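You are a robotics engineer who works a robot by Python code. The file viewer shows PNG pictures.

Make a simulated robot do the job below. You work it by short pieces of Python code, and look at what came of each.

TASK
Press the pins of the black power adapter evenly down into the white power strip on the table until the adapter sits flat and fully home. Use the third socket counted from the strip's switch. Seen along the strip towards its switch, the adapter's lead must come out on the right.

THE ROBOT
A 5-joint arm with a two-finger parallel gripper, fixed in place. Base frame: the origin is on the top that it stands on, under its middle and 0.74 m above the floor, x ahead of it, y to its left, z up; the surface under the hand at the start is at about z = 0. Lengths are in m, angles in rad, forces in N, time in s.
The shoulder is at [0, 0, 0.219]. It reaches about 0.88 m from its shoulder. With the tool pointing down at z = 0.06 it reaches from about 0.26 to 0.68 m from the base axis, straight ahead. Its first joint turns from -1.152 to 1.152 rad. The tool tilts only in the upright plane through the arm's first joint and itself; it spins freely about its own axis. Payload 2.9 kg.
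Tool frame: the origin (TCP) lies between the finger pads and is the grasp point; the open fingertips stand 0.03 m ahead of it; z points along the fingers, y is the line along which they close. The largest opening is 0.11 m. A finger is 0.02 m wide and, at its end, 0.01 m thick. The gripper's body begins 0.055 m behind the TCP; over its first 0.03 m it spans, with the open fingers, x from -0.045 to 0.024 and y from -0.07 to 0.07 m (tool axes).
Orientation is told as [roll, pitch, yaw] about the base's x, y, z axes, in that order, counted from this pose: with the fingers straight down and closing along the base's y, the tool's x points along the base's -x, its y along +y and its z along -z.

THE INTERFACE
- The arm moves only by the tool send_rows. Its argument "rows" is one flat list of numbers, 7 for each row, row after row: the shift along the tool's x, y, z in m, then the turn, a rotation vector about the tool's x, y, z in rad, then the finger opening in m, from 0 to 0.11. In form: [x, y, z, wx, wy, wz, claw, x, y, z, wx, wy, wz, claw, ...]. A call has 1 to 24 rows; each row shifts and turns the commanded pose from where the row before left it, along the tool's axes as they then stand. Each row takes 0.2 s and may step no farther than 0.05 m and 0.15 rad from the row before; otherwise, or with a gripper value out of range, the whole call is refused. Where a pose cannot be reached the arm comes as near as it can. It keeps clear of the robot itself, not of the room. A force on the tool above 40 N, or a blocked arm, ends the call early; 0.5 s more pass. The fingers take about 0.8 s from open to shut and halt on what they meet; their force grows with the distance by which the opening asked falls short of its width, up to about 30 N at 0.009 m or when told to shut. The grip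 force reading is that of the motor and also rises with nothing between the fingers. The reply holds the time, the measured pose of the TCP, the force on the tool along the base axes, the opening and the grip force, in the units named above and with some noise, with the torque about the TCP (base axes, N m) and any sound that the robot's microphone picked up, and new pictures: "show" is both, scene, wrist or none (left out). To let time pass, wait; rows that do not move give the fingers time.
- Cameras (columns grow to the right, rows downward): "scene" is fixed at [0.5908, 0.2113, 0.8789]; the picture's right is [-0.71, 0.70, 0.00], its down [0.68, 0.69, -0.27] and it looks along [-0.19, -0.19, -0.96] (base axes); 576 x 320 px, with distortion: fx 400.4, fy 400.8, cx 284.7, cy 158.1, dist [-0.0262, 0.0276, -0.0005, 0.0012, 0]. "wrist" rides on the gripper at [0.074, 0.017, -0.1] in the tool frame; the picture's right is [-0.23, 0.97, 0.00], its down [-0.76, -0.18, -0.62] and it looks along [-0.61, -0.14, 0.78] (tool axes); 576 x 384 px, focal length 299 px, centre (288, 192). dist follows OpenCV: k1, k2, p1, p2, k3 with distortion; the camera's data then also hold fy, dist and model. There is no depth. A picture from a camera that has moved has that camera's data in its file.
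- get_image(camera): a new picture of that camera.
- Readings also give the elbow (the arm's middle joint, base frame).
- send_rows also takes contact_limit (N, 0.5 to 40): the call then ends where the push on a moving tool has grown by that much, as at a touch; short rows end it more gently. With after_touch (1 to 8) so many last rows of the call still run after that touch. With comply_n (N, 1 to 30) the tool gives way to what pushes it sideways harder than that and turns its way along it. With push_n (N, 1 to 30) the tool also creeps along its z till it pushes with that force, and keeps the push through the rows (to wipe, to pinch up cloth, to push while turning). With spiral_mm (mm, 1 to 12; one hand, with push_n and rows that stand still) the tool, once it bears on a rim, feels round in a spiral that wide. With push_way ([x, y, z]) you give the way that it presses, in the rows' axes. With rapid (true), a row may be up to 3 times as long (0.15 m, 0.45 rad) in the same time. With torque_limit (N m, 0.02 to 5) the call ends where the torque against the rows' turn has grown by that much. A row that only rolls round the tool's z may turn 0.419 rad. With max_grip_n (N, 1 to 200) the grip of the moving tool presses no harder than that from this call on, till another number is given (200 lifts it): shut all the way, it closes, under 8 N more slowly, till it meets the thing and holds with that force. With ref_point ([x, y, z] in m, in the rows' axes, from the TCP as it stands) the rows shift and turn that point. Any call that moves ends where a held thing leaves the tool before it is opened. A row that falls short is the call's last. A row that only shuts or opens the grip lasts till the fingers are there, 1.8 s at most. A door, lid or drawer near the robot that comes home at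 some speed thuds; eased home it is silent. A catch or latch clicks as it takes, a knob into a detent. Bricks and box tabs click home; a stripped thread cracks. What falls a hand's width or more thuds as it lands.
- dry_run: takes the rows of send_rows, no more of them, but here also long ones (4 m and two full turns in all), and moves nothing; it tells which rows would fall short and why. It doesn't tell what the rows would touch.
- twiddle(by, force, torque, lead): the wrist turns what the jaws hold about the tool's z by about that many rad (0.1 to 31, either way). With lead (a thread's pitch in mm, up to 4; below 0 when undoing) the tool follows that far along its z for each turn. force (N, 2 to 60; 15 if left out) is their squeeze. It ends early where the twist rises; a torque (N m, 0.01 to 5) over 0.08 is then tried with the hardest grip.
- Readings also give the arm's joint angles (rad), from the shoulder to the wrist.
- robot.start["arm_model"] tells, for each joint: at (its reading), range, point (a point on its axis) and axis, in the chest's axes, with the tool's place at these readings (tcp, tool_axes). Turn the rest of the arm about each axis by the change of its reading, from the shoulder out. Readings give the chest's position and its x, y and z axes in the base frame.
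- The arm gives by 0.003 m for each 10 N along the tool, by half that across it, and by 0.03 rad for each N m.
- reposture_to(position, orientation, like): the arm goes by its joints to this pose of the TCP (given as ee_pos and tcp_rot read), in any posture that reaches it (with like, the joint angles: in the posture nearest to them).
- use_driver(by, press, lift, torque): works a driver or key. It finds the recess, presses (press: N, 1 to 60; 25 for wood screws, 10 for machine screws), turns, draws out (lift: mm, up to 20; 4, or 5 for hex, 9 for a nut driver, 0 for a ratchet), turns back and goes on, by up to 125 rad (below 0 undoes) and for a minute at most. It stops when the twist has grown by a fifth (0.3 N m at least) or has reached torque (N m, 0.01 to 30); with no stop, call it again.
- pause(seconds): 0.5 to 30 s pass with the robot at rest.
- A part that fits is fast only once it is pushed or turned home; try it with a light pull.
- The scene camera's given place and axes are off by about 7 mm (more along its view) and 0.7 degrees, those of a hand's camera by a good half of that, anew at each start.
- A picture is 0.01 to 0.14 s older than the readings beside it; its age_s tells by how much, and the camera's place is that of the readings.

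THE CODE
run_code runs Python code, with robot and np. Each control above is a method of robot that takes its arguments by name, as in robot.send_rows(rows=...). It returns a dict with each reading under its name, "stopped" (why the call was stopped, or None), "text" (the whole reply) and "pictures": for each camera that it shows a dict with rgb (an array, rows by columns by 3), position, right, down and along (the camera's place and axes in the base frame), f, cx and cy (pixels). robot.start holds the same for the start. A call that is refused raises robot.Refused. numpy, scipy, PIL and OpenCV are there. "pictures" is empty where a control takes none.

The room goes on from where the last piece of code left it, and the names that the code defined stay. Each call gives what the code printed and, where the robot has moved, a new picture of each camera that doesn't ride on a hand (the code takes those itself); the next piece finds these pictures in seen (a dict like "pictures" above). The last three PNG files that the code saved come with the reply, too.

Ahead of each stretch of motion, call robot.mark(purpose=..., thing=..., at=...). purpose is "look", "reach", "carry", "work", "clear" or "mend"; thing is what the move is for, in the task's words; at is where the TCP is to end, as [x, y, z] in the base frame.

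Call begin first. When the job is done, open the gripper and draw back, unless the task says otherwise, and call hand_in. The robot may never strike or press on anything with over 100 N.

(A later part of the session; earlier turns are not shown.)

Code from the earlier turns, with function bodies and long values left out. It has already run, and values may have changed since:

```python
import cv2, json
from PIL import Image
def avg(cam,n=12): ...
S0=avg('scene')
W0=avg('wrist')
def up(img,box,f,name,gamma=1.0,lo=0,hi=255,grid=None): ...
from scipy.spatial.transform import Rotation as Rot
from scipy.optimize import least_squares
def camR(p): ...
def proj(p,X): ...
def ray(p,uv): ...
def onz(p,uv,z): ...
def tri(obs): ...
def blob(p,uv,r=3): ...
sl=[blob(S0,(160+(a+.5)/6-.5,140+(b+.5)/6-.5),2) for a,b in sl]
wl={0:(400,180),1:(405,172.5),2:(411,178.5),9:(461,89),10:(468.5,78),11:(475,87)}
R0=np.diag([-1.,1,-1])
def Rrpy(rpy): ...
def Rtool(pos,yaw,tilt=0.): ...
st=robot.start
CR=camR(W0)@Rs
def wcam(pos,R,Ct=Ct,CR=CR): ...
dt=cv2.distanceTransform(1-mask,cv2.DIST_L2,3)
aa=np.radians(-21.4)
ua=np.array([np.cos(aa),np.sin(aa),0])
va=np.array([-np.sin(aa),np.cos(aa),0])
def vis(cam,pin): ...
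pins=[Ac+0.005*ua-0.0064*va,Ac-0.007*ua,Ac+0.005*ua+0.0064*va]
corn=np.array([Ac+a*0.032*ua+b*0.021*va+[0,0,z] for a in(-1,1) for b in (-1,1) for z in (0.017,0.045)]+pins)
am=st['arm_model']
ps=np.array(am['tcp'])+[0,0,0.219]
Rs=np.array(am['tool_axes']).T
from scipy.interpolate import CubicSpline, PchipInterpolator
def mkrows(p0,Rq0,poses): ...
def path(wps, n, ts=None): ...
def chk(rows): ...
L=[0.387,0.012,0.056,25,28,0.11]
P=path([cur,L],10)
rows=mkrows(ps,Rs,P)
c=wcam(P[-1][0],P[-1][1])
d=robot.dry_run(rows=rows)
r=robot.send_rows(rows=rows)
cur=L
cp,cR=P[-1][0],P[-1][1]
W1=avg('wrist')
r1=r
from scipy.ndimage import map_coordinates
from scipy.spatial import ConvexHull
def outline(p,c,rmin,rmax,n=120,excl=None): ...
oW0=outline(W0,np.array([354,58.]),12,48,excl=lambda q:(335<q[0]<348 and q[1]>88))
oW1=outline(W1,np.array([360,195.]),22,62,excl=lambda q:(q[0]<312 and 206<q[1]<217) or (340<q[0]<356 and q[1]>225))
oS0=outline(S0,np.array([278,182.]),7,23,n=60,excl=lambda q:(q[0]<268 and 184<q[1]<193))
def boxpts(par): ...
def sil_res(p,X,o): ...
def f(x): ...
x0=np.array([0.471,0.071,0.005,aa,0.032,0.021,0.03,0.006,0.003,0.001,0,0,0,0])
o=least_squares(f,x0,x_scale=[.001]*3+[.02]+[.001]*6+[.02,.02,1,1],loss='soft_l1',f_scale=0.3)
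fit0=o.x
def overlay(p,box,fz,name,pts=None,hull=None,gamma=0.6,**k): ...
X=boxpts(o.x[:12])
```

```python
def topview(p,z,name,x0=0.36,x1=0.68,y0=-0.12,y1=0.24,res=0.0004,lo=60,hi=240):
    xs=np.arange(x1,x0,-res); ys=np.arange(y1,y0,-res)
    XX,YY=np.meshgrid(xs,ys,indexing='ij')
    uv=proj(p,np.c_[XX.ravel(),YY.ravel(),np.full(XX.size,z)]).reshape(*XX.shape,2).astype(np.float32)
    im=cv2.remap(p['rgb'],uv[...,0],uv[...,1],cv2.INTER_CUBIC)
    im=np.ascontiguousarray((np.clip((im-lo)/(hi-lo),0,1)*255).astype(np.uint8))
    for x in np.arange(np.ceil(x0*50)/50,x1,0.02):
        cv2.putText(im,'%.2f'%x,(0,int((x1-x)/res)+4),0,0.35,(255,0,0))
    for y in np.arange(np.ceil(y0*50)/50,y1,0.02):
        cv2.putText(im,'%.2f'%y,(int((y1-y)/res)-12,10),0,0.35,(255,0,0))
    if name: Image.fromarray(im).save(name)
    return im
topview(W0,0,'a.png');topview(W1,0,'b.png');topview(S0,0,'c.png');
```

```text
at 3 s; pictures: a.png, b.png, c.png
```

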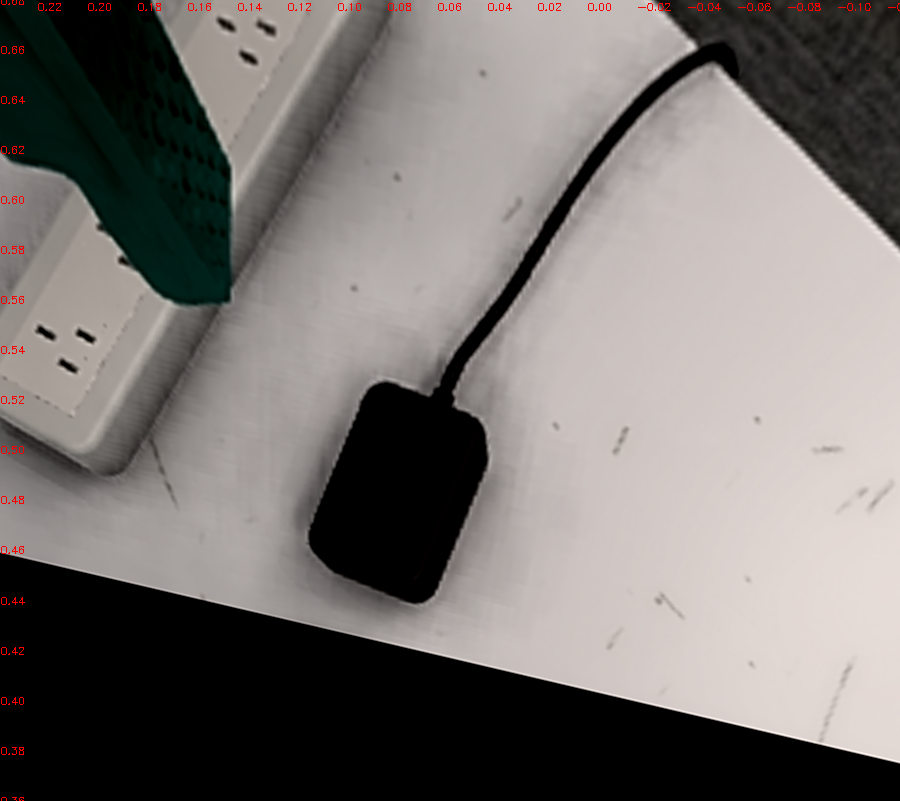

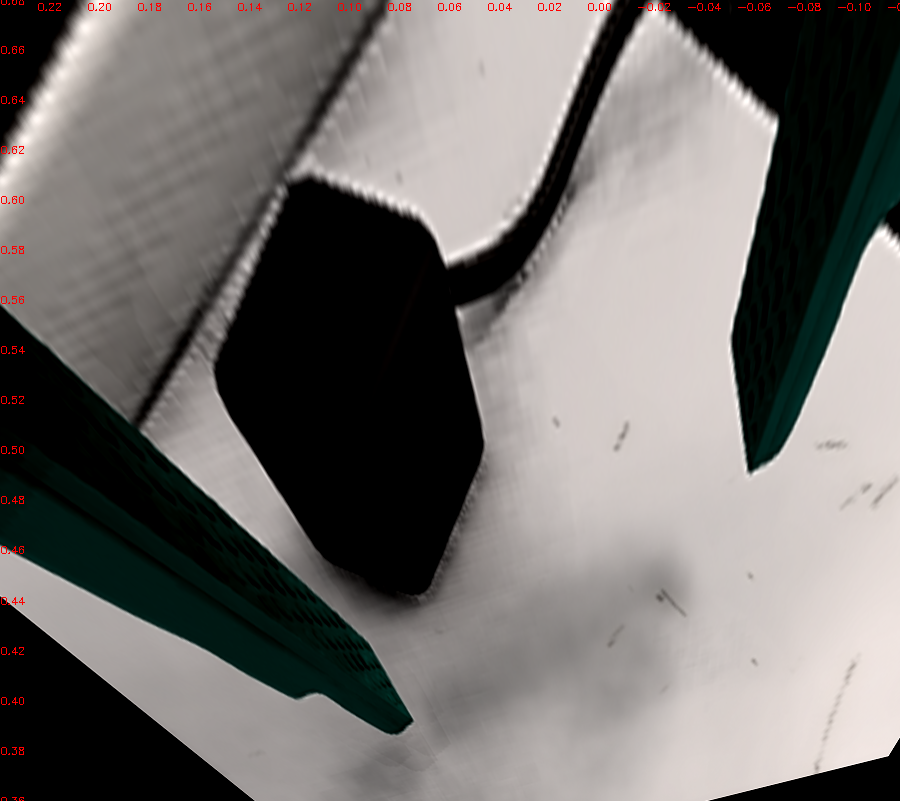

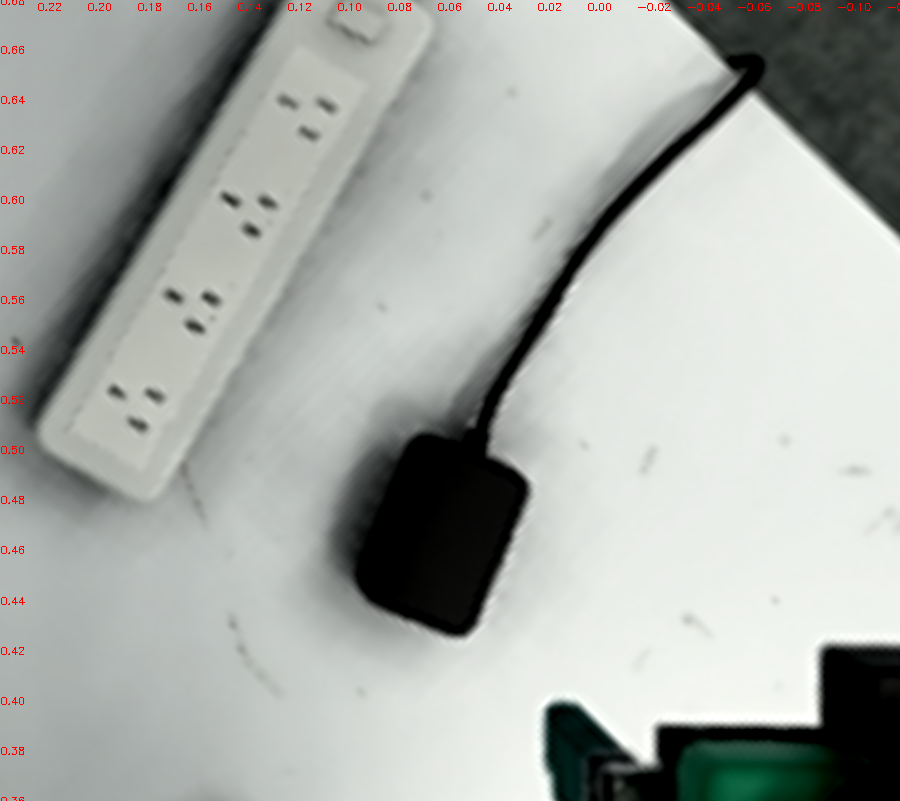

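```python
S1=avg('scene',40)
up(S1['rgb'],(245,155,310,215),14,'a.png',lo=60,hi=230,grid=5)
up(W0['rgb'],(310,0,420,115),9,'b.png',lo=120,hi=215,grid=10)
up(W1['rgb'],(290,130,430,240),8,'c.png',lo=30,hi=200,grid=10)
def f2(x):
    X=boxpts(x[:12]); 
    return np.r_[sil_res(W0,X,oW0),sil_res(W1,X,oW1),sil_res(S0,X,oS0+x[12:14]),x[12:14]*0.05]
o=least_squares(f2,fit0,x_scale=[.001]*3+[.02]+[.001]*6+[.02,.02,1,1],loss='soft_l1',f_scale=0.3)
print(o.x,np.degrees(o.x[3]),np.sqrt(np.mean(o.fun**2)))
```

```text
[ 0.4761  0.0772  0.001  -0.3881  0.0348  0.0238  0.0322  0.008   0.0054  0.0043 -0.0092  0.0048  1.0796  5.7115] -22.236570956257996 0.31951454932547013
at 3 s; pictures: a.png, b.png, c.png
```

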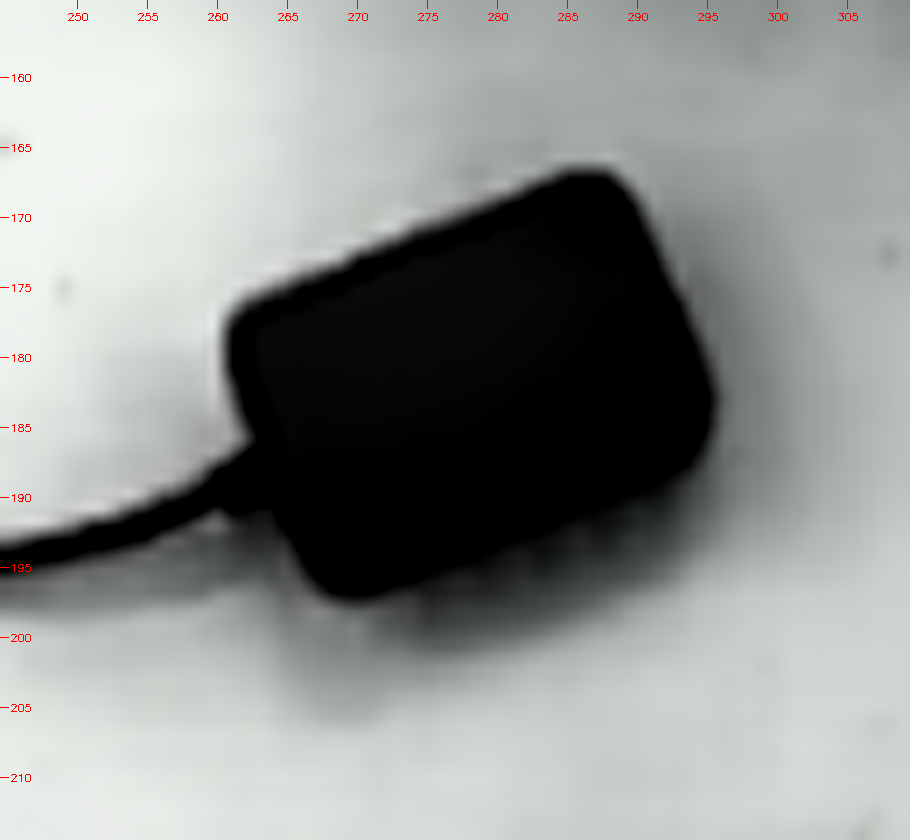

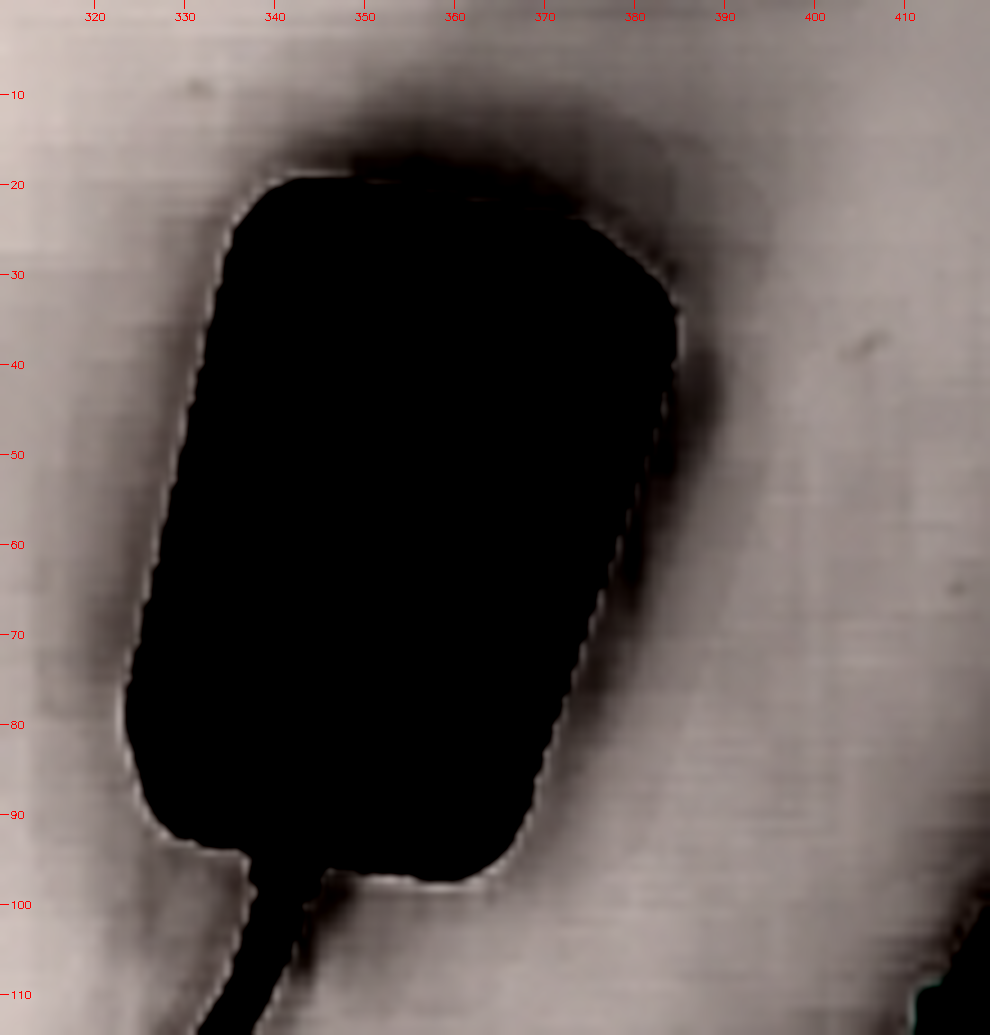

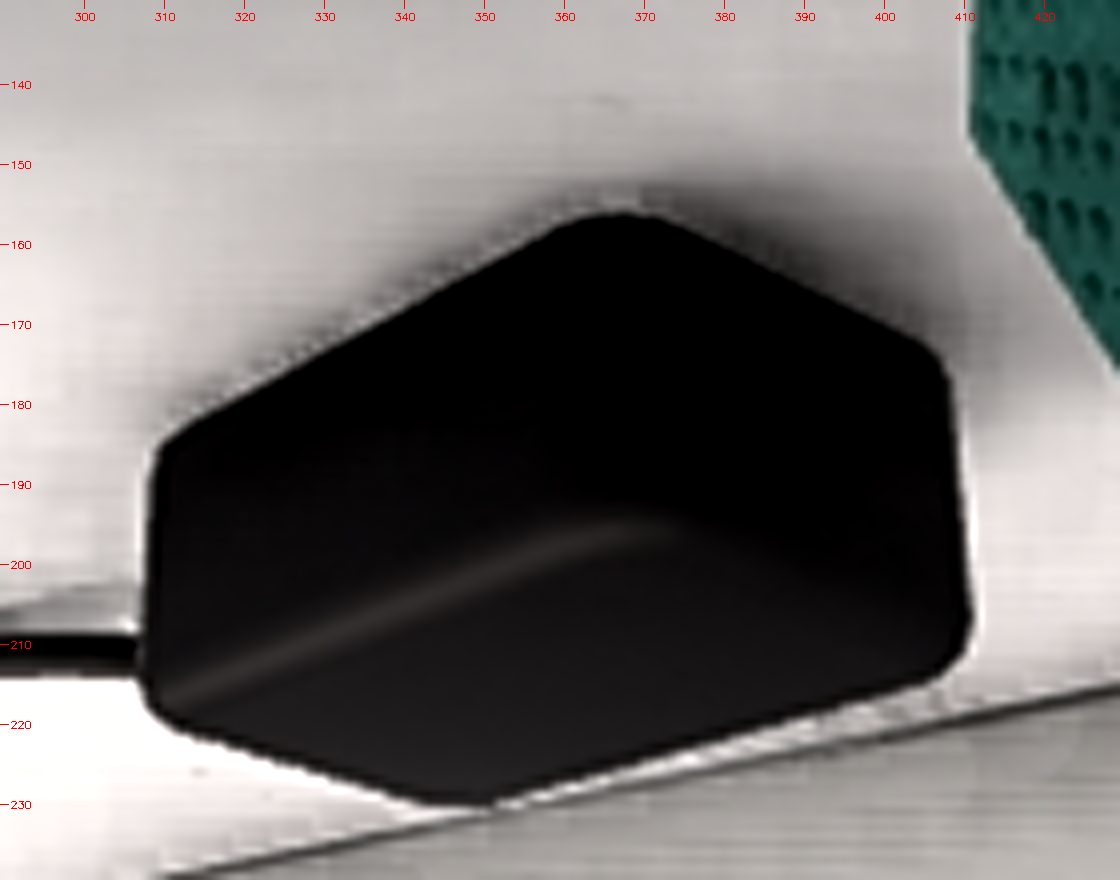

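```python
def go(wps,n,ts=None,dry=True,**kw):
    global cur,cp,cR
    P=path([cur]+wps,n,ts); rows=mkrows(cp,cR,P); chk(rows)
    if dry:
        d=robot.dry_run(rows=rows); assert 'every row' in d['text'],d['text']
    r=robot.send_rows(rows=rows,**kw); print(r['text'])
    cur=list(wps[-1]); cp,cR=P[-1][0],P[-1][1]
    print('cmd',cp,Rot.from_matrix(cR@R0).as_euler('xyz'))
    return r
G=[0.4758,0.0772,0.088,-22.2,0,0.075]
mid=[0.425,0.040,0.090,5,16,0.095]
# clearance of the finger ends over the adapter
for p,R,g in path([cur,mid,G],9):
    tips=np.array([p+R@[sx*0.01,sy*(g/2+t),0.03] for sx in(-1,1) for sy in (-1,1) for t in (0,0.01)])
    q=tips-[0.4762,0.0772,0]; d=np.c_[np.abs(q@ua)-0.035,np.abs(q@va)-0.024,q[:,2]-0.034].clip(0)
    print(p,np.linalg.norm(d,axis=1).min().round(4),tips[:,2].min().round(4))
    assert np.linalg.norm(d,axis=1).min()>0.012
robot.mark(purpose='reach',thing='the black power adapter',at=[0.4758,0.0772,0.039])
r2=go([mid,G],9)
W2=avg('wrist'); S2=avg('scene')
up(W2['rgb'],(0,0,576,384),2,'w.png')
```

```text
[0.3917 0.0155 0.0635] 0.0403 0.0225
[0.3989 0.0208 0.0732] 0.0331 0.0349
[0.4081 0.0276 0.0828] 0.0303 0.0474
[0.4191 0.0356 0.0891] 0.0306 0.0564
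[0.4312 0.0445 0.09  ] 0.0298 0.0575
[0.444  0.054  0.0899] 0.0265 0.0567
[0.4566 0.0631 0.0894] 0.0261 0.0568
[0.4676 0.0712 0.0888] 0.026 0.0574
[0.4758 0.0772 0.088 ] 0.0274 0.058
max step 0.01592164454996673 0.13923380528239696
time_s: 5.0
ee_pos: [0.4759, 0.0777, 0.089]
tcp_rot: [0.001, -0.002, -0.388]
force: [0.2, -0.2, 0.4]
wrist_torque: [-0.01, -0.02, 0.01]
gripper_width: 0.0749
grasp_force: 0.1
joint angles: [-0.161, 0.564, 0.0, 1.723, 0.0, 0.855, 0.548]
elbow: [0.2047, 0.0317, 0.4897]
joints allow a turn about the tool's z of: [2.443, -3.491]
chest position: [0.0001, -0.0, 0.219]
chest axes: [[1.0, 0.0, 0.0], [0.0, 1.0, 0.0], [0.0, 0.0, 1.0]]
cmd [0.4758 0.0772 0.088 ] [ 0.      0.     -0.3875]
at 5 s; pictures: scene, w.png
```

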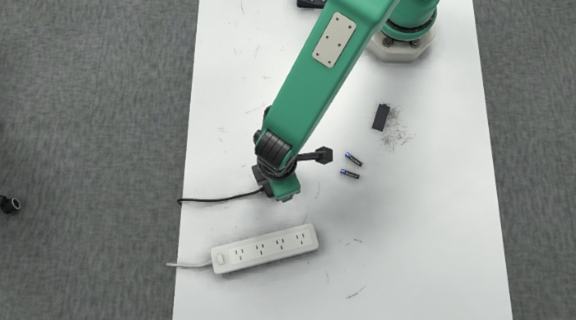

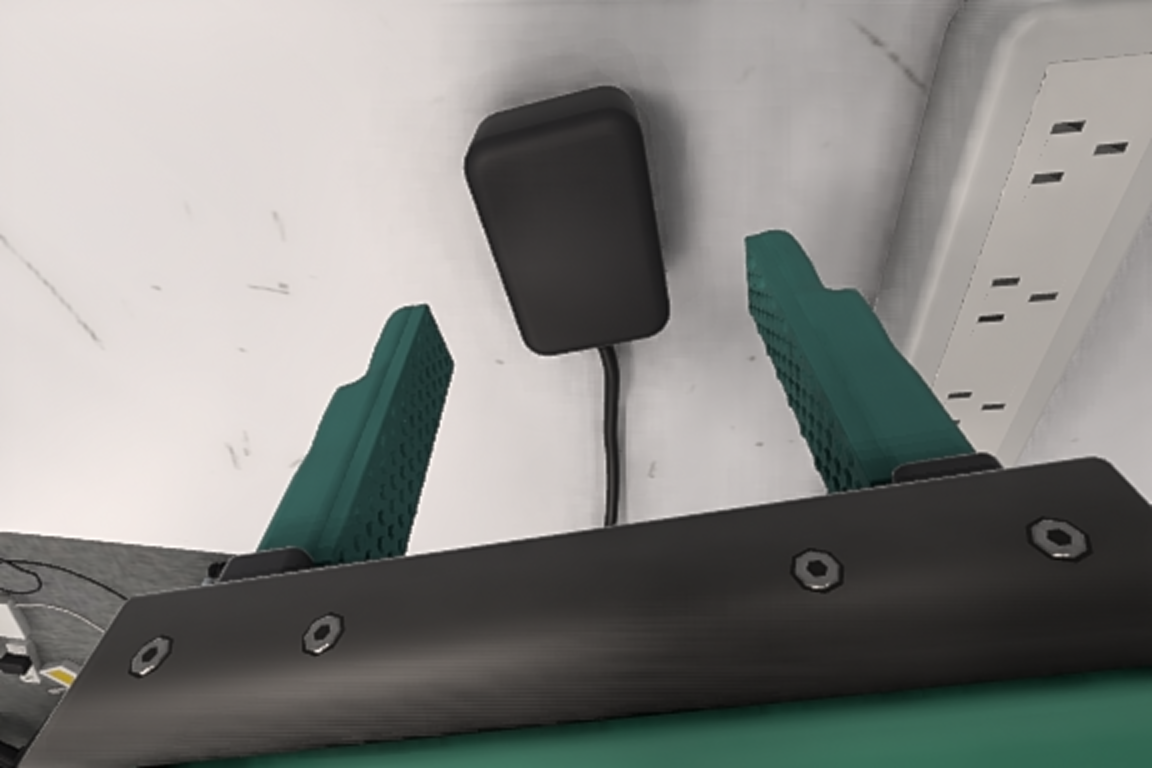

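```python
def patch(p,xy,z,half=0.010,res=0.0002):
    t=np.arange(-half,half+1e-9,res); XX,YY=np.meshgrid(xy[0]-t,xy[1]-t,indexing='ij')
    uv=proj(p,np.c_[XX.ravel(),YY.ravel(),np.full(XX.size,z)]).reshape(*XX.shape,2).astype(np.float32)
    return cv2.remap(p['rgb'].mean(2),uv[...,0],uv[...,1],cv2.INTER_CUBIC),XX,YY
def mark(p,xy,rad,z=0,srch=0.003):
    im,XX,YY=patch(p,xy,z,half=0.014)
    bg=cv2.medianBlur(np.clip(im,0,255).astype(np.uint8),61).astype(float); bg=cv2.GaussianBlur(bg,(0,0),8)
    d=cv2.GaussianBlur(bg-im,(0,0),2); c=np.array(xy,float); rr=rad+srch
    for it in range(4):
        m=np.hypot(XX-c[0],YY-c[1])<rr; pk=d[m].max(); w=np.clip(d-0.3*pk,0,None)*m
        c=np.array([(w*XX).sum(),(w*YY).sum()])/w.sum(); rr=rad
    v=np.clip(200-d*200/max(pk,5),0,255).astype(np.uint8); v=cv2.cvtColor(v,cv2.COLOR_GRAY2RGB)
    cv2.circle(v,(int((xy[1]+0.014-c[1])/0.0002),int((xy[0]+0.014-c[0])/0.0002)),2,(255,0,0),-1)
    cv2.putText(v,'%.0f'%pk,(2,12),0,0.5,(0,0,255))
    return proj(p,[c[0],c[1],z])[0],pk,cv2.resize(v,(90,90))
MK=[((0.5096,0.0176),.003),((0.504,-0.0084),.008),((0.438,-0.027),.009),((0.4248,-0.006),.007),((0.4484,-0.0592),.003),((0.4144,-0.0604),.003),((0.5,-0.0912),.008),((0.512,-0.0628),.003),((0.5648,0.0984),.003),((0.6092,0.0812),.003),((0.6508,0.0468),.003),((0.5968,0.0348),.007)]
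views={'W0':W0,'W1':W1,'W2':W2,'S':S0}
obsM={};rowsI=[]
for vn,p in views.items():
    ims=[]
    for i,(xy,rad) in enumerate(MK):
        q=np.array(xy)+([-0.0075,-0.011] if vn=='S' else [0,0])
        uv,pk,im=mark(p,q,rad); obsM[vn,i]=uv; ims.append(im)
    rowsI.append(np.hstack(ims))
Image.fromarray(np.vstack(rowsI)).save('a.png')
up(W2['rgb'],(460,45,576,220),6,'b.png',grid=10)
oW2=outline(W2,np.array([285,110.]),25,80,n=160,excl=lambda q:(297<q[0]<313 and q[1]>165))
overlay(W2,(220,30,350,190),6,'c.png',oW2,boxpts(fit0[:12]))
```

```text
code11:12: RuntimeWarning: invalid value encountered in divide
  c=np.array([(w*XX).sum(),(w*YY).sum()])/w.sum(); rr=rad
Traceback (most recent call last):
  File "code11", line 24, in <module>
    uv,pk,im=mark(p,q,rad); obsM[vn,i]=uv; ims.append(im)
             ~~~~^^^^^^^^^
  File "code11", line 11, in mark
    m=np.hypot(XX-c[0],YY-c[1])<rr; pk=d[m].max(); w=np.clip(d-0.3*pk,0,None)*m
                                       ~~~~~~~~^^
ValueError: zero-size array to reduction operation maximum which has no identity
at 5 s; pictures: none, as the robot has not moved
```

```python
obsM={};rowsI=[]
import warnings; warnings.simplefilter('ignore')
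for vn,p in views.items():
    ims=[]
    for i,(xy,rad) in enumerate(MK):
        q=np.array(xy)+([-0.0075,-0.011] if vn=='S' else [0,0])
        try:
            uv,pk,im=mark(p,q,rad); obsM[vn,i]=uv
        except Exception: im=np.zeros((90,90,3),np.uint8)
        ims.append(im)
    rowsI.append(np.hstack(ims))
Image.fromarray(np.vstack(rowsI)).save('a.png')
up(W2['rgb'],(460,45,576,220),6,'b.png',grid=10)
oW2=outline(W2,np.array([285,110.]),25,80,n=160,excl=lambda q:(297<q[0]<313 and q[1]>165))
overlay(W2,(220,30,350,190),6,'c.png',oW2,boxpts(fit0[:12]))
```

```text
at 5 s; pictures: a.png, b.png, c.png
```

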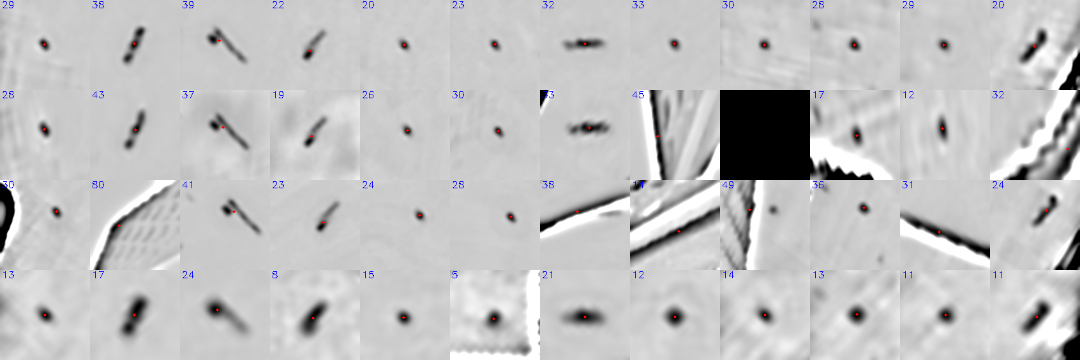

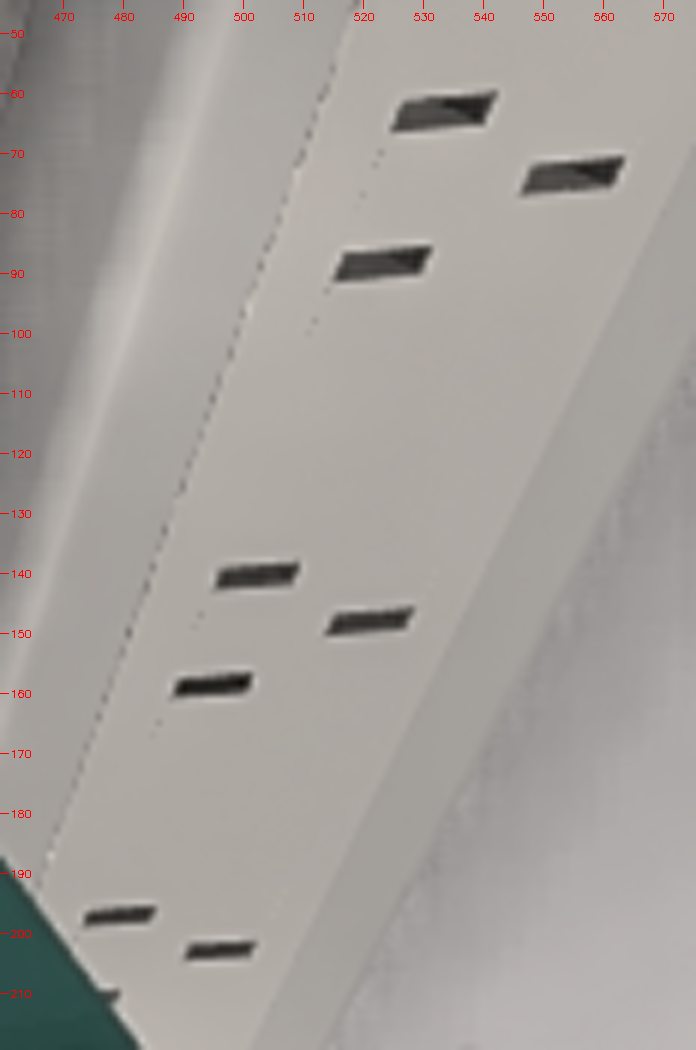

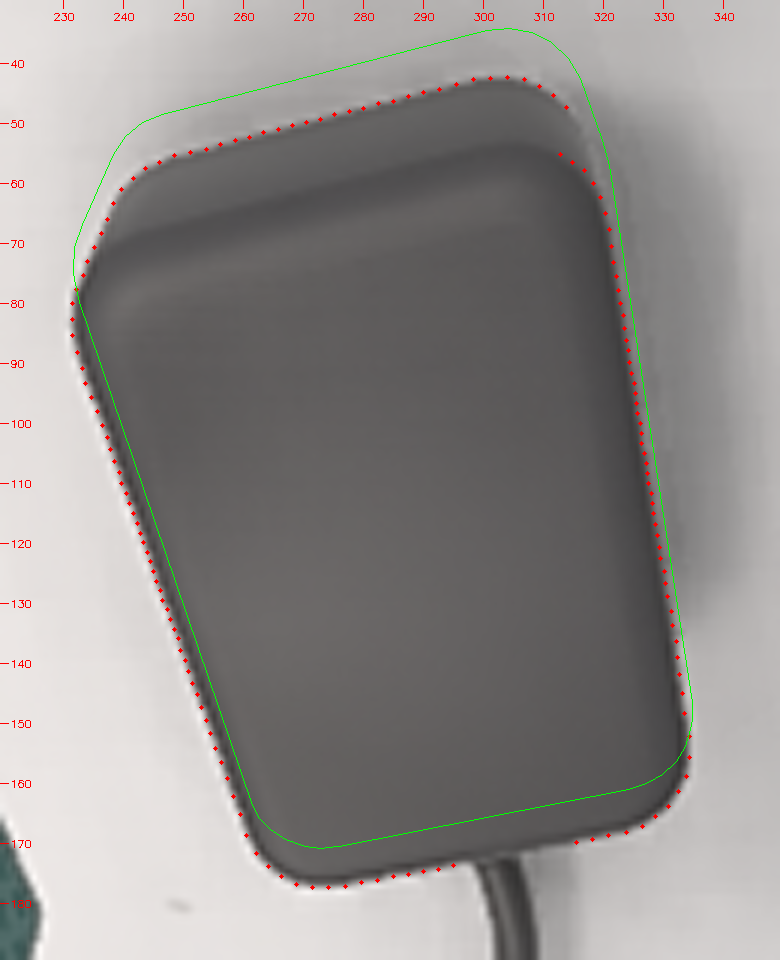

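```python
for nm,W,r in (('0',W0,st),('1',W1,r1),('2',W2,r2)):
    R=Rrpy(r['tcp_rot']); print(nm,R.T@(W['position']-r['ee_pos']),Rot.from_matrix(camR(W)@R@CR.T).as_rotvec())
def fk(q):
    am=st['arm_model']; T=np.eye(4)
    for qi,q0,pt,ax in zip(q,am['at'],am['point'],am['axis']):
        ax=np.array(ax)
        if np.linalg.norm(ax)<0.5: continue
        R=Rot.from_rotvec(ax/np.linalg.norm(ax)*(qi-q0)).as_matrix(); M=np.eye(4); M[:3,:3]=R; M[:3,3]=pt-R@pt; T=T@M
    return T[:3,:3]@am['tcp']+T[:3,3]+[0,0,0.219],T[:3,:3]@np.array(am['tool_axes']).T
for r in (st,r1,r2):
    p,R=fk(r['joint angles']); print(p,r['ee_pos'],Rot.from_matrix(R@R0).as_euler('xyz'),r['tcp_rot'])
good={'W0':range(12),'W1':[0,1,2,3,4,5,6,9,10],'W2':[0,2,3,4,5,9,11],'S':[0,1,2,3,4,6,7,8,9,10,11]}
def blob2(p,uv,rx,ry):
    g=p['rgb'].mean(2); u,v=int(round(uv[0])),int(round(uv[1]))
    c=g[v-ry:v+ry+1,u-rx:u+rx+1]; bg=np.percentile(c,70); dk=np.percentile(c[c<(bg+c.min())/2],70)
    wgt=np.clip((bg-c)/(bg-dk)*1.25-0.15,0,1)
    yy,xx=np.mgrid[v-ry:v+ry+1,u-rx:u+rx+1]
    return np.array([(wgt*xx).sum(),(wgt*yy).sum()])/wgt.sum()
obsS={}
for i,u in enumerate(sl): obsS['S',i]=u
for i,uv in wl.items(): obsS['W0',i]=blob(W0,uv,4)
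for i,uv in {10:(533,63),11:(555,74),9:(523,88),7:(502,140),8:(521,148),6:(495,158.5),4:(479,197),5:(496,203)}.items():
    obsS['W2',i]=blob2(W2,uv,11 if i>5 else 8,5 if i>5 else 3)
def slots(sp):
    x,y,z,yaw,pitch,a,b=sp   # centre of socket 3; yaw = way to the switch
    u=np.array([np.cos(yaw),np.sin(yaw),0]); v=np.array([np.sin(yaw),-np.cos(yaw),0]) # v = right
    out=[]
    for k in range(4):
        c=np.array([x,y,z])+(2-k)*pitch*u
        out+=[c+a*u+b*v,c-a*u+b*v,c-b*v]
    return np.array(out)
def adj(p,e):
    M=camR(p); q=dict(p); q['position']=p['position']+M.T@e[:3]
    M=Rot.from_rotvec(e[3:6]).as_matrix()@M; q['right'],q['down'],q['along']=M
    return q
oW2=oW2[~((oW2[:,0]>310)&(oW2[:,1]>50)&(oW2[:,1]<62))]
sil={'W0':oW0,'W1':oW1,'W2':oW2,'S':oS0}
def unpack(x,wn):
    ew,es,sp,bx,zt,eb=x[:6],x[6:12],x[12:19],x[19:29],x[29],x[30:32]
    mk=x[32:32+2*len(MK)].reshape(-1,2); ev=x[32+2*len(MK):].reshape(-1,6)
    cams={'S':adj(S0,es)}
    for k,n in enumerate(wn): cams[n]=adj(views[n],ew+ev[k])
    return ew,es,sp,bx,zt,eb,mk,ev,cams
def fb(x,wn):
    ew,es,sp,bx,zt,eb,mk,ev,cams=unpack(x,wn)
    r=[ew[:3]/0.003,ew[3:]/0.005,es[:3]/0.007,es[3:]/0.01,(ev[:,:3]/0.0004).ravel(),(ev[:,3:]/0.0015).ravel(),[zt/0.001],eb/0.3]
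    M3=np.c_[mk,np.full(len(mk),zt)]; SL=slots(sp); X=boxpts(bx)
    for n,c in cams.items():
        if n in good:
            idx=list(good[n]); uv=proj(c,M3[idx])
            r.append(((uv-np.array([obsM[n,i] for i in idx]))/np.array([0.25 if MK[i][1]<0.004 else 0.7 for i in idx])[:,None]).ravel())
        idx=[i for i in range(12) if (n,i) in obsS]
        if idx: r.append(((proj(c,SL[idx])-np.array([obsS[n,i] for i in idx]))/0.2).ravel())
        if n in sil: r.append((sil_res(c,X,sil[n])-eb[int(n=='S')])/0.6)
    return np.concatenate(r)
wn=['W0','W1','W2']
x0=np.r_[np.zeros(12),0.567,0.178,0.03,np.radians(-30.7),0.0435,0.0064,0.0064,fit0[:10],0,0,0,np.array([m[0] for m in MK]).ravel(),np.zeros(6*len(wn))]
xs=np.full(len(x0),0.001); xs[30:32]=0.3
o=least_squares(fb,x0,args=(wn,),x_scale=xs,loss='soft_l1')
def report(o,wn):
    ew,es,sp,bx,zt,eb,mk,ev,cams=unpack(o.x,wn)
    sd=np.sqrt(np.diag(np.linalg.inv(o.jac.T@o.jac)))
    print('rms',np.sqrt(np.mean(o.fun**2)),'max',np.abs(o.fun).max()); print('ew',ew,sd[:6]);print('es',es);print('strip',sp,np.degrees(sp[3]),sd[12:19]);print('box',bx,np.degrees(bx[3]),sd[19:29]);print('zt',zt,eb);print(ev)
    return ew,es,sp,bx,zt,eb,mk,ev,cams
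ew,es,sp,bx,zt,eb,mk,ev,cams=report(o,wn); xBA=o.x
```

```text
0 [ 0.0727  0.0161 -0.101 ] [0. 0. 0.]
1 [ 0.0716  0.0161 -0.1001] [-0.0029  0.0037  0.0021]
2 [ 0.07    0.0168 -0.1013] [-0.0041  0.0036  0.0039]
[0.4439 0.0124 0.2608] [0.4441, 0.0135, 0.261] [-0.      0.0005 -0.    ] [-0.001, 0.001, 0.0]
[0.3868 0.012  0.0567] [0.3863, 0.0115, 0.0558] [-0.2069 -0.4447  0.4849] [-0.207, -0.444, 0.486]
[0.4756 0.0772 0.0885] [0.4759, 0.0777, 0.089] [-0.0003  0.0004 -0.387 ] [0.001, -0.002, -0.388]
rms 0.4439026102796594 max 5.613864665145351
ew [-0.0041 -0.0023  0.0029  0.0046  0.0004 -0.0022] [0.0014 0.0011 0.0014 0.0019 0.0031 0.0031]
es [-0.0032  0.0003  0.0027  0.0104 -0.0017  0.003 ]
strip [ 0.5663  0.1717  0.0308 -0.5292  0.0433  0.0063  0.0065] -30.32040062223278 [0.0012 0.0015 0.0012 0.0046 0.0002 0.0001 0.0001]
box [ 0.4769  0.0722  0.0012 -0.3872  0.0349  0.0238  0.0311  0.0088  0.0047  0.0038] -22.187598366589306 [0.0009 0.0012 0.0012 0.0046 0.0002 0.0002 0.0006 0.0002 0.0008 0.0009]
zt 0.00045004685027907936 [-0.1547 -0.131 ]
[[-0.0001  0.0002  0.0001  0.0011  0.0008 -0.0002]
 [-0.      0.0001 -0.0001  0.0004  0.0005 -0.0001]
 [ 0.0001 -0.0004  0.0001 -0.0013 -0.0018  0.0001]]
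at 5 s; pictures: none, as the robot has not moved
```

```python
Ct=np.array([0.074,0.017,-0.1]); 
tool={'W0':fk(st['joint angles']),'W1':fk(r1['joint angles']),'W2':fk(r2['joint angles'])}
given={'W0':W0,'W1':W1,'W2':W2}
for n in wn:
    p,R=tool[n]; W=given[n]
    print(n,'tool-frame',R.T@(W['position']-p),'base err',W['position']-p-R@Ct,Rot.from_matrix(camR(W)@R@CR.T).as_rotvec())
print('cost given',o.cost)
for n in wn:
    c=wcam(*tool[n],Ct=Ct); c['rgb']=given[n]['rgb']; views[n]=c
o2=least_squares(fb,x0,args=(wn,),x_scale=xs,loss='soft_l1'); print('cost fk',o2.cost)
ew,es,sp,bx,zt,eb,mk,ev,cams=report(o2,wn)
def fingers(g): return np.array([[sx*0.01,sy*g/2,0.03] for sy in(-1,1) for sx in (1,-1)])
ct=wcam(np.zeros(3),np.eye(3),Ct=Ct)
print('nominal',proj(ct,fingers(0.11)),proj(ct,fingers(0.075)))
print('adj',proj(adj(ct,ew),fingers(0.11)),proj(adj(ct,ew),fingers(0.075)))
overlay(W2,(180,100,420,210),5,'a.png',proj(adj(ct,ew),fingers(0.075)))
overlay(W1,(150,90,450,210),4,'b.png',proj(adj(ct,ew),fingers(0.11)))
```

```text
W0 tool-frame [ 0.0725  0.0173 -0.1013] base err [0.0015 0.0003 0.0013] [-0.0003  0.0008  0.0007]
W1 tool-frame [ 0.0726  0.0159 -0.0996] base err [ 0.0017 -0.0004  0.0004] [-0.0035  0.0028  0.0028]
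W2 tool-frame [ 0.0702  0.0173 -0.1017] base err [ 0.0037 -0.0011  0.0017] [-0.0021  0.0029  0.002 ]
cost given 33.92007177648017
cost fk 32.40507557139635
rms 0.4358848410931397 max 5.627390539690415
ew [-0.0025 -0.002   0.0019  0.0011  0.0004  0.0005] [0.0012 0.001  0.0013 0.0017 0.0031 0.003 ]
es [-0.0002  0.0011  0.0042  0.0092 -0.0026  0.0053]
strip [ 0.563   0.1743  0.0305 -0.5281  0.0432  0.0063  0.0065] -30.257822362162205 [0.0011 0.0012 0.001  0.0045 0.0002 0.0001 0.0001]
box [ 0.4738  0.0748  0.001  -0.3855  0.0348  0.0238  0.0311  0.0088  0.0049  0.0037] -22.084824422786845 [0.0009 0.001  0.0011 0.0046 0.0002 0.0002 0.0006 0.0002 0.0007 0.0009]
zt 0.00013003448706768323 [-0.1335 -0.1342]
[[ 0.0002  0.0001 -0.0002  0.0008 -0.0006 -0.0009]
 [-0.     -0.0001  0.0001 -0.      0.0006 -0.    ]
 [-0.0002 -0.      0.0001 -0.0006 -0.      0.001 ]]
nominal [[176.6798 153.0273]
 [193.3853 183.913 ]
 [401.2597 104.7937]
 [401.1527 142.8835]] [[209.2925 146.023 ]
 [223.7756 177.9116]
 [362.1781 113.1874]
 [365.2489 149.9737]]
adj [[180.417  156.2039]
 [197.0363 187.1844]
 [408.615  107.7762]
 [407.8732 146.0995]] [[213.5018 149.1827]
 [227.8329 181.1832]
 [368.8419 116.2168]
 [371.3902 153.2088]]
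at 5 s; pictures: a.png, b.png
```

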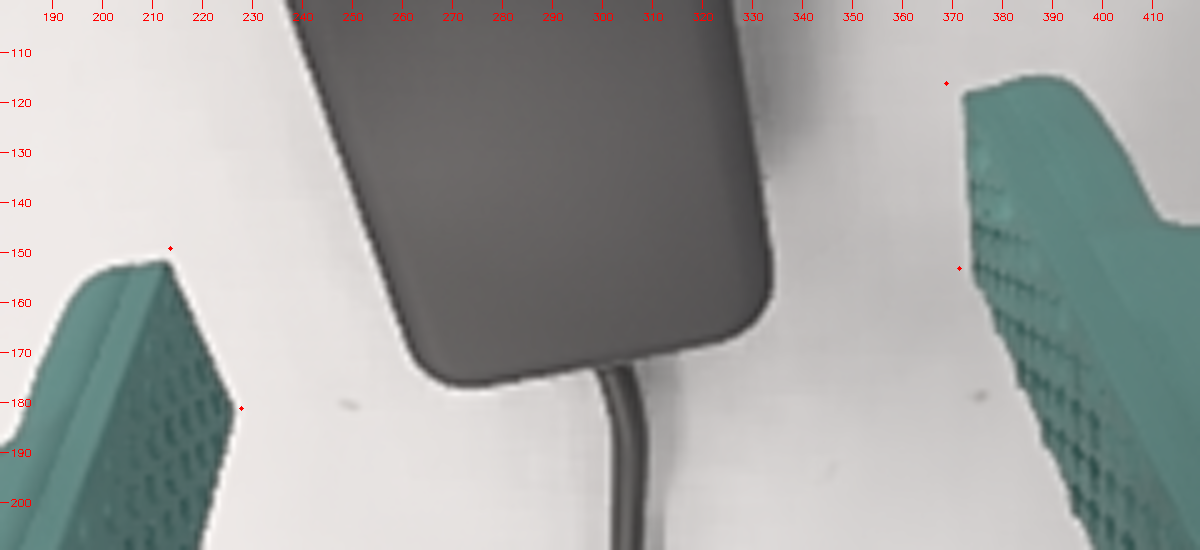

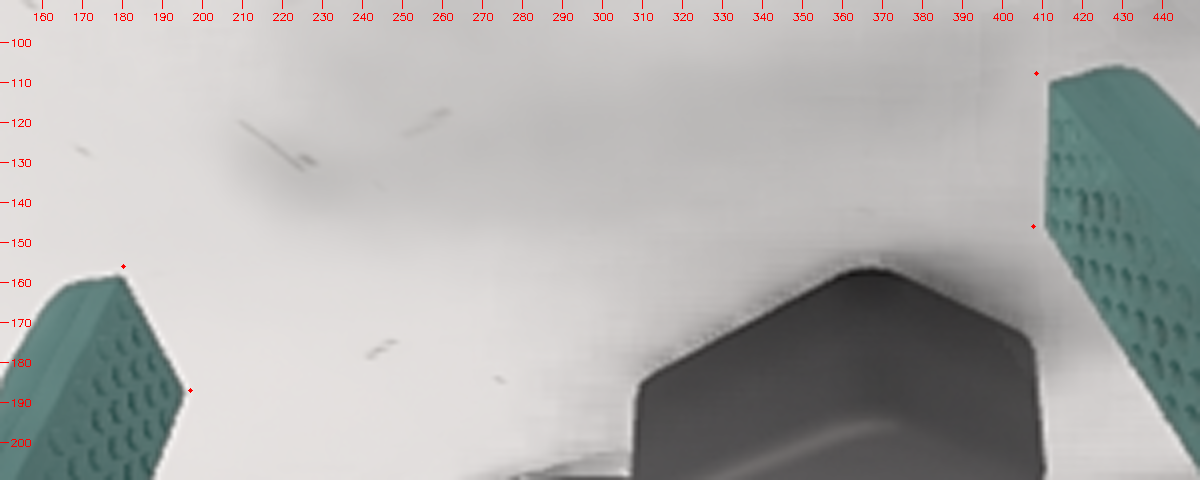

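```python
fobs=np.array([(179.5,158.3),(195.7,187.5),(412,109.8),(411,146),(212.8,152),(226.5,181.5),(372.2,118.2),(374,154)])
def fb2(x,wn):
    hw,eg,tz=x[-3:]
    F=np.array([[sx*hw,sy*(g/2+eg),tz] for g in (0.1102,0.0749) for sy in(-1,1) for sx in (1,-1)])
    return np.r_[fb(x[:-3],wn),((proj(adj(ct,x[:6]),F)-fobs)/0.5).ravel(),(hw-0.01)/0.001,eg/0.001,(tz-0.03)/0.001]
o3=least_squares(fb2,np.r_[o2.x,0.01,0,0.03],args=(wn,),x_scale=np.r_[xs,[.001]*3],loss='soft_l1')
import types
def report2(o,wn):
    ew,es,sp,bx,zt,eb,mk,ev,cams=unpack(o.x[:-3],wn)
    sd=np.sqrt(np.diag(np.linalg.inv(o.jac.T@o.jac)))
    print('cost',o.cost,'rms',np.sqrt(np.mean(o.fun**2)),'max',np.abs(o.fun).max()); print('ew',ew,sd[:6]);print('es',es);print('strip',sp,np.degrees(sp[3]),sd[12:19]);print('box',bx,np.degrees(bx[3]),sd[19:29]);print('zt',zt,eb,o.x[-3:]);print(ev)
    return ew,es,sp,bx,zt,eb,mk,ev,cams
ew,es,sp,bx,zt,eb,mk,ev,cams=report2(o3,wn)
topview(cams['S'],sp[2],'a.png',x0=0.46,x1=0.72,y0=0.04,y1=0.26,res=0.0003);
topview(cams['W2'],sp[2],'b.png',x0=0.47,x1=0.64,y0=0.10,y1=0.25,res=0.0002,lo=20,hi=220);
```

```text
cost 35.09580176353476 rms 0.44177297195836246 max 5.630628762340354
ew [-0.0031 -0.0025  0.0016  0.0016 -0.001   0.0021] [0.0004 0.0006 0.001  0.0016 0.0023 0.0016]
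es [ 0.      0.0008  0.004   0.0091 -0.0024  0.0075]
strip [ 0.5623  0.1743  0.0304 -0.5257  0.0432  0.0063  0.0065] -30.11838328821815 [0.0008 0.0006 0.0008 0.0029 0.0001 0.0001 0.    ]
box [ 0.4733  0.0746  0.0008 -0.3833  0.0348  0.0238  0.0311  0.0088  0.0049  0.0038] -21.958998316254696 [0.0006 0.0004 0.0008 0.0032 0.0002 0.0001 0.0006 0.0002 0.0007 0.0009]
zt 2.4905501274145927e-05 [-0.1448 -0.136 ] [0.0095 0.001  0.0297]
[[ 0.0002  0.0001 -0.0002  0.0008 -0.0006 -0.0009]
 [ 0.0001 -0.      0.0001 -0.      0.0003 -0.0002]
 [-0.0002  0.      0.0002 -0.0005  0.      0.001 ]]
at 5 s; pictures: a.png, b.png
```

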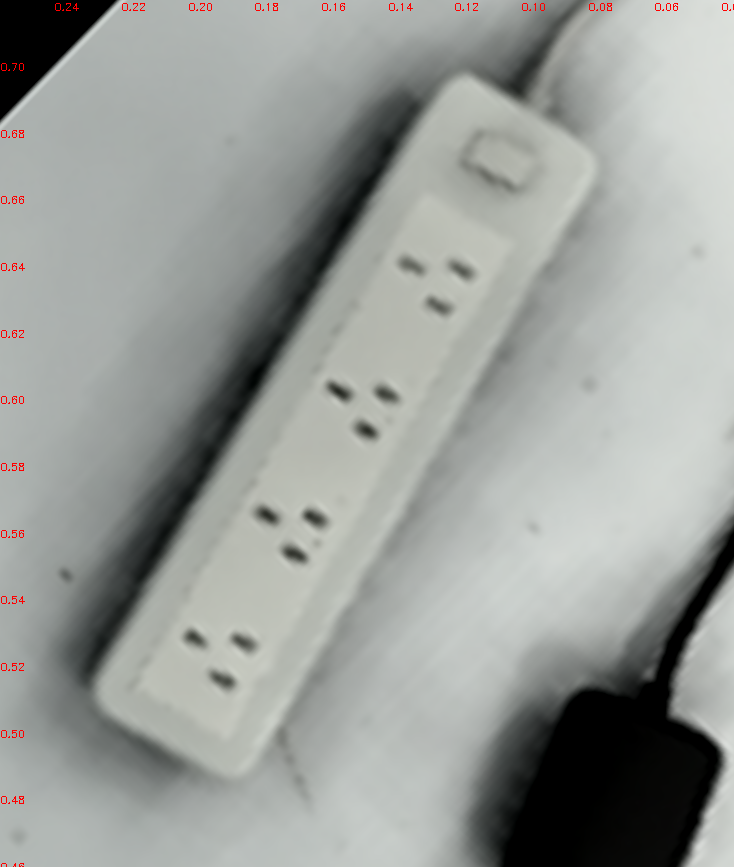

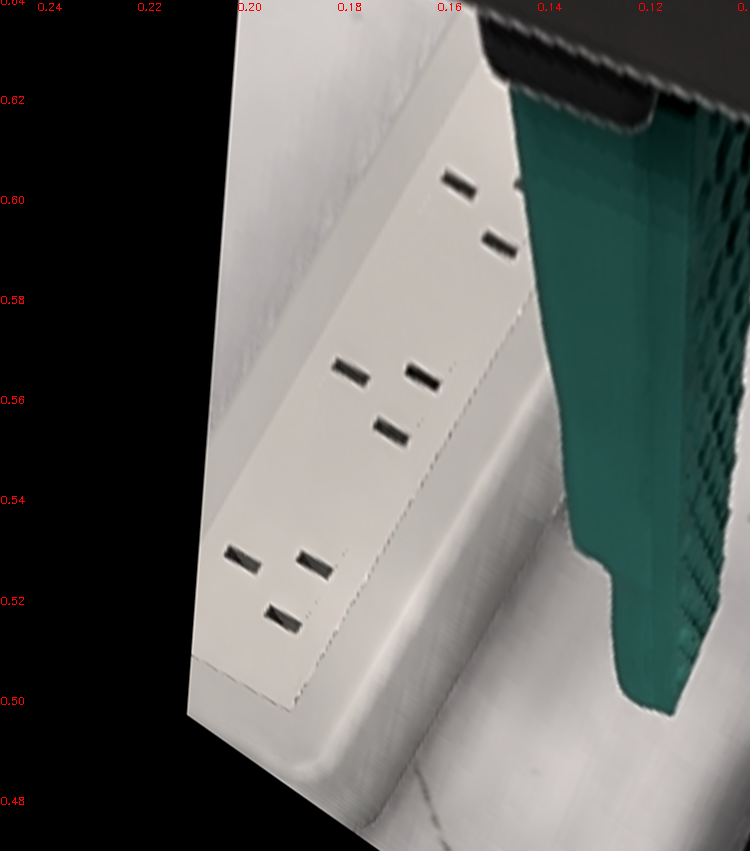

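```python
def stripview(p,sp,z=None,u0=-0.085,u1=0.135,v0=-0.04,v1=0.04,res=0.0002):
    x,y,zz,yaw=sp[:4]; z=zz if z is None else z
    u=np.array([np.cos(yaw),np.sin(yaw),0]); v=np.array([np.sin(yaw),-np.cos(yaw),0])
    us=np.arange(u0,u1,res); vs=np.arange(v0,v1,res); VV,UU=np.meshgrid(vs,us,indexing='ij')
    X=np.array([x,y,z])+UU.reshape(-1,1)*u+VV.reshape(-1,1)*v
    uv=proj(p,X).reshape(*UU.shape,2).astype(np.float32)
    return cv2.remap(p['rgb'],uv[...,0],uv[...,1],cv2.INTER_CUBIC),us,vs
ims=[]
for n in ('S','W0','W2'):
    im,us,vs=stripview(cams[n],sp); g=im.mean(2)
    sel=(us>-0.033)&(us<-0.012) if n!='S' else ((us>-0.033)&(us<-0.012))|((us>0.012)&(us<0.031))|((us>0.055)&(us<0.075))
    if n=='W0': sel=(us>-0.058)&(us<-0.052)|(us>-0.033)&(us<-0.025)
    pr=g[:,sel].mean(1); gr=np.gradient(cv2.GaussianBlur(pr[:,None],(0,0),1.5)[:,0])
    from scipy.signal import find_peaks
    k,_=find_peaks(np.abs(gr),height=0.25); print(n,[(round(vs[i]*1000,1),round(float(gr[i]),2)) for i in k])
    im=np.ascontiguousarray((np.clip((im-100)/110,0,1)*255).astype(np.uint8))
    for v in range(-30,31,10): cv2.putText(im,'- %d'%v,(0,int((v/1000+0.04)/0.0002)+4),0,0.4,(255,0,0))
    ims.append(im)
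Image.fromarray(np.vstack(ims)).save('a.png')
```

```text
S [(np.float64(-38.6), -1.33), (np.float64(-32.2), -1.35), (np.float64(-27.4), 4.69), (np.float64(-14.8), 0.96), (np.float64(16.6), -0.7), (np.float64(24.0), 0.53), (np.float64(27.8), -2.05), (np.float64(32.2), 0.61), (np.float64(37.8), 0.44)]
W0 [(np.float64(-39.0), -0.35), (np.float64(-27.8), -0.28), (np.float64(-24.2), 1.96), (np.float64(-15.2), 1.32), (np.float64(10.0), -0.33), (np.float64(11.4), 0.38), (np.float64(15.0), 0.38), (np.float64(16.6), -1.92), (np.float64(18.4), 0.43), (np.float64(25.8), 1.53), (np.float64(28.2), -1.83), (np.float64(30.4), -2.81), (np.float64(34.2), -0.5), (np.float64(35.8), -0.49), (np.float64(39.0), -0.92)]
W2 [(np.float64(-30.6), 3.01), (np.float64(-29.8), 3.02), (np.float64(-27.6), 2.94), (np.float64(-26.4), 2.99), (np.float64(-23.8), 4.27), (np.float64(-22.2), 3.17), (np.float64(-15.4), 2.05), (np.float64(15.6), 0.43), (np.float64(16.6), -4.02), (np.float64(17.6), 1.65), (np.float64(26.2), 2.11), (np.float64(28.6), -2.06), (np.float64(30.6), -2.89), (np.float64(33.4), -0.47), (np.float64(36.6), -0.86), (np.float64(39.2), -1.37)]
at 5 s; pictures: a.png
```

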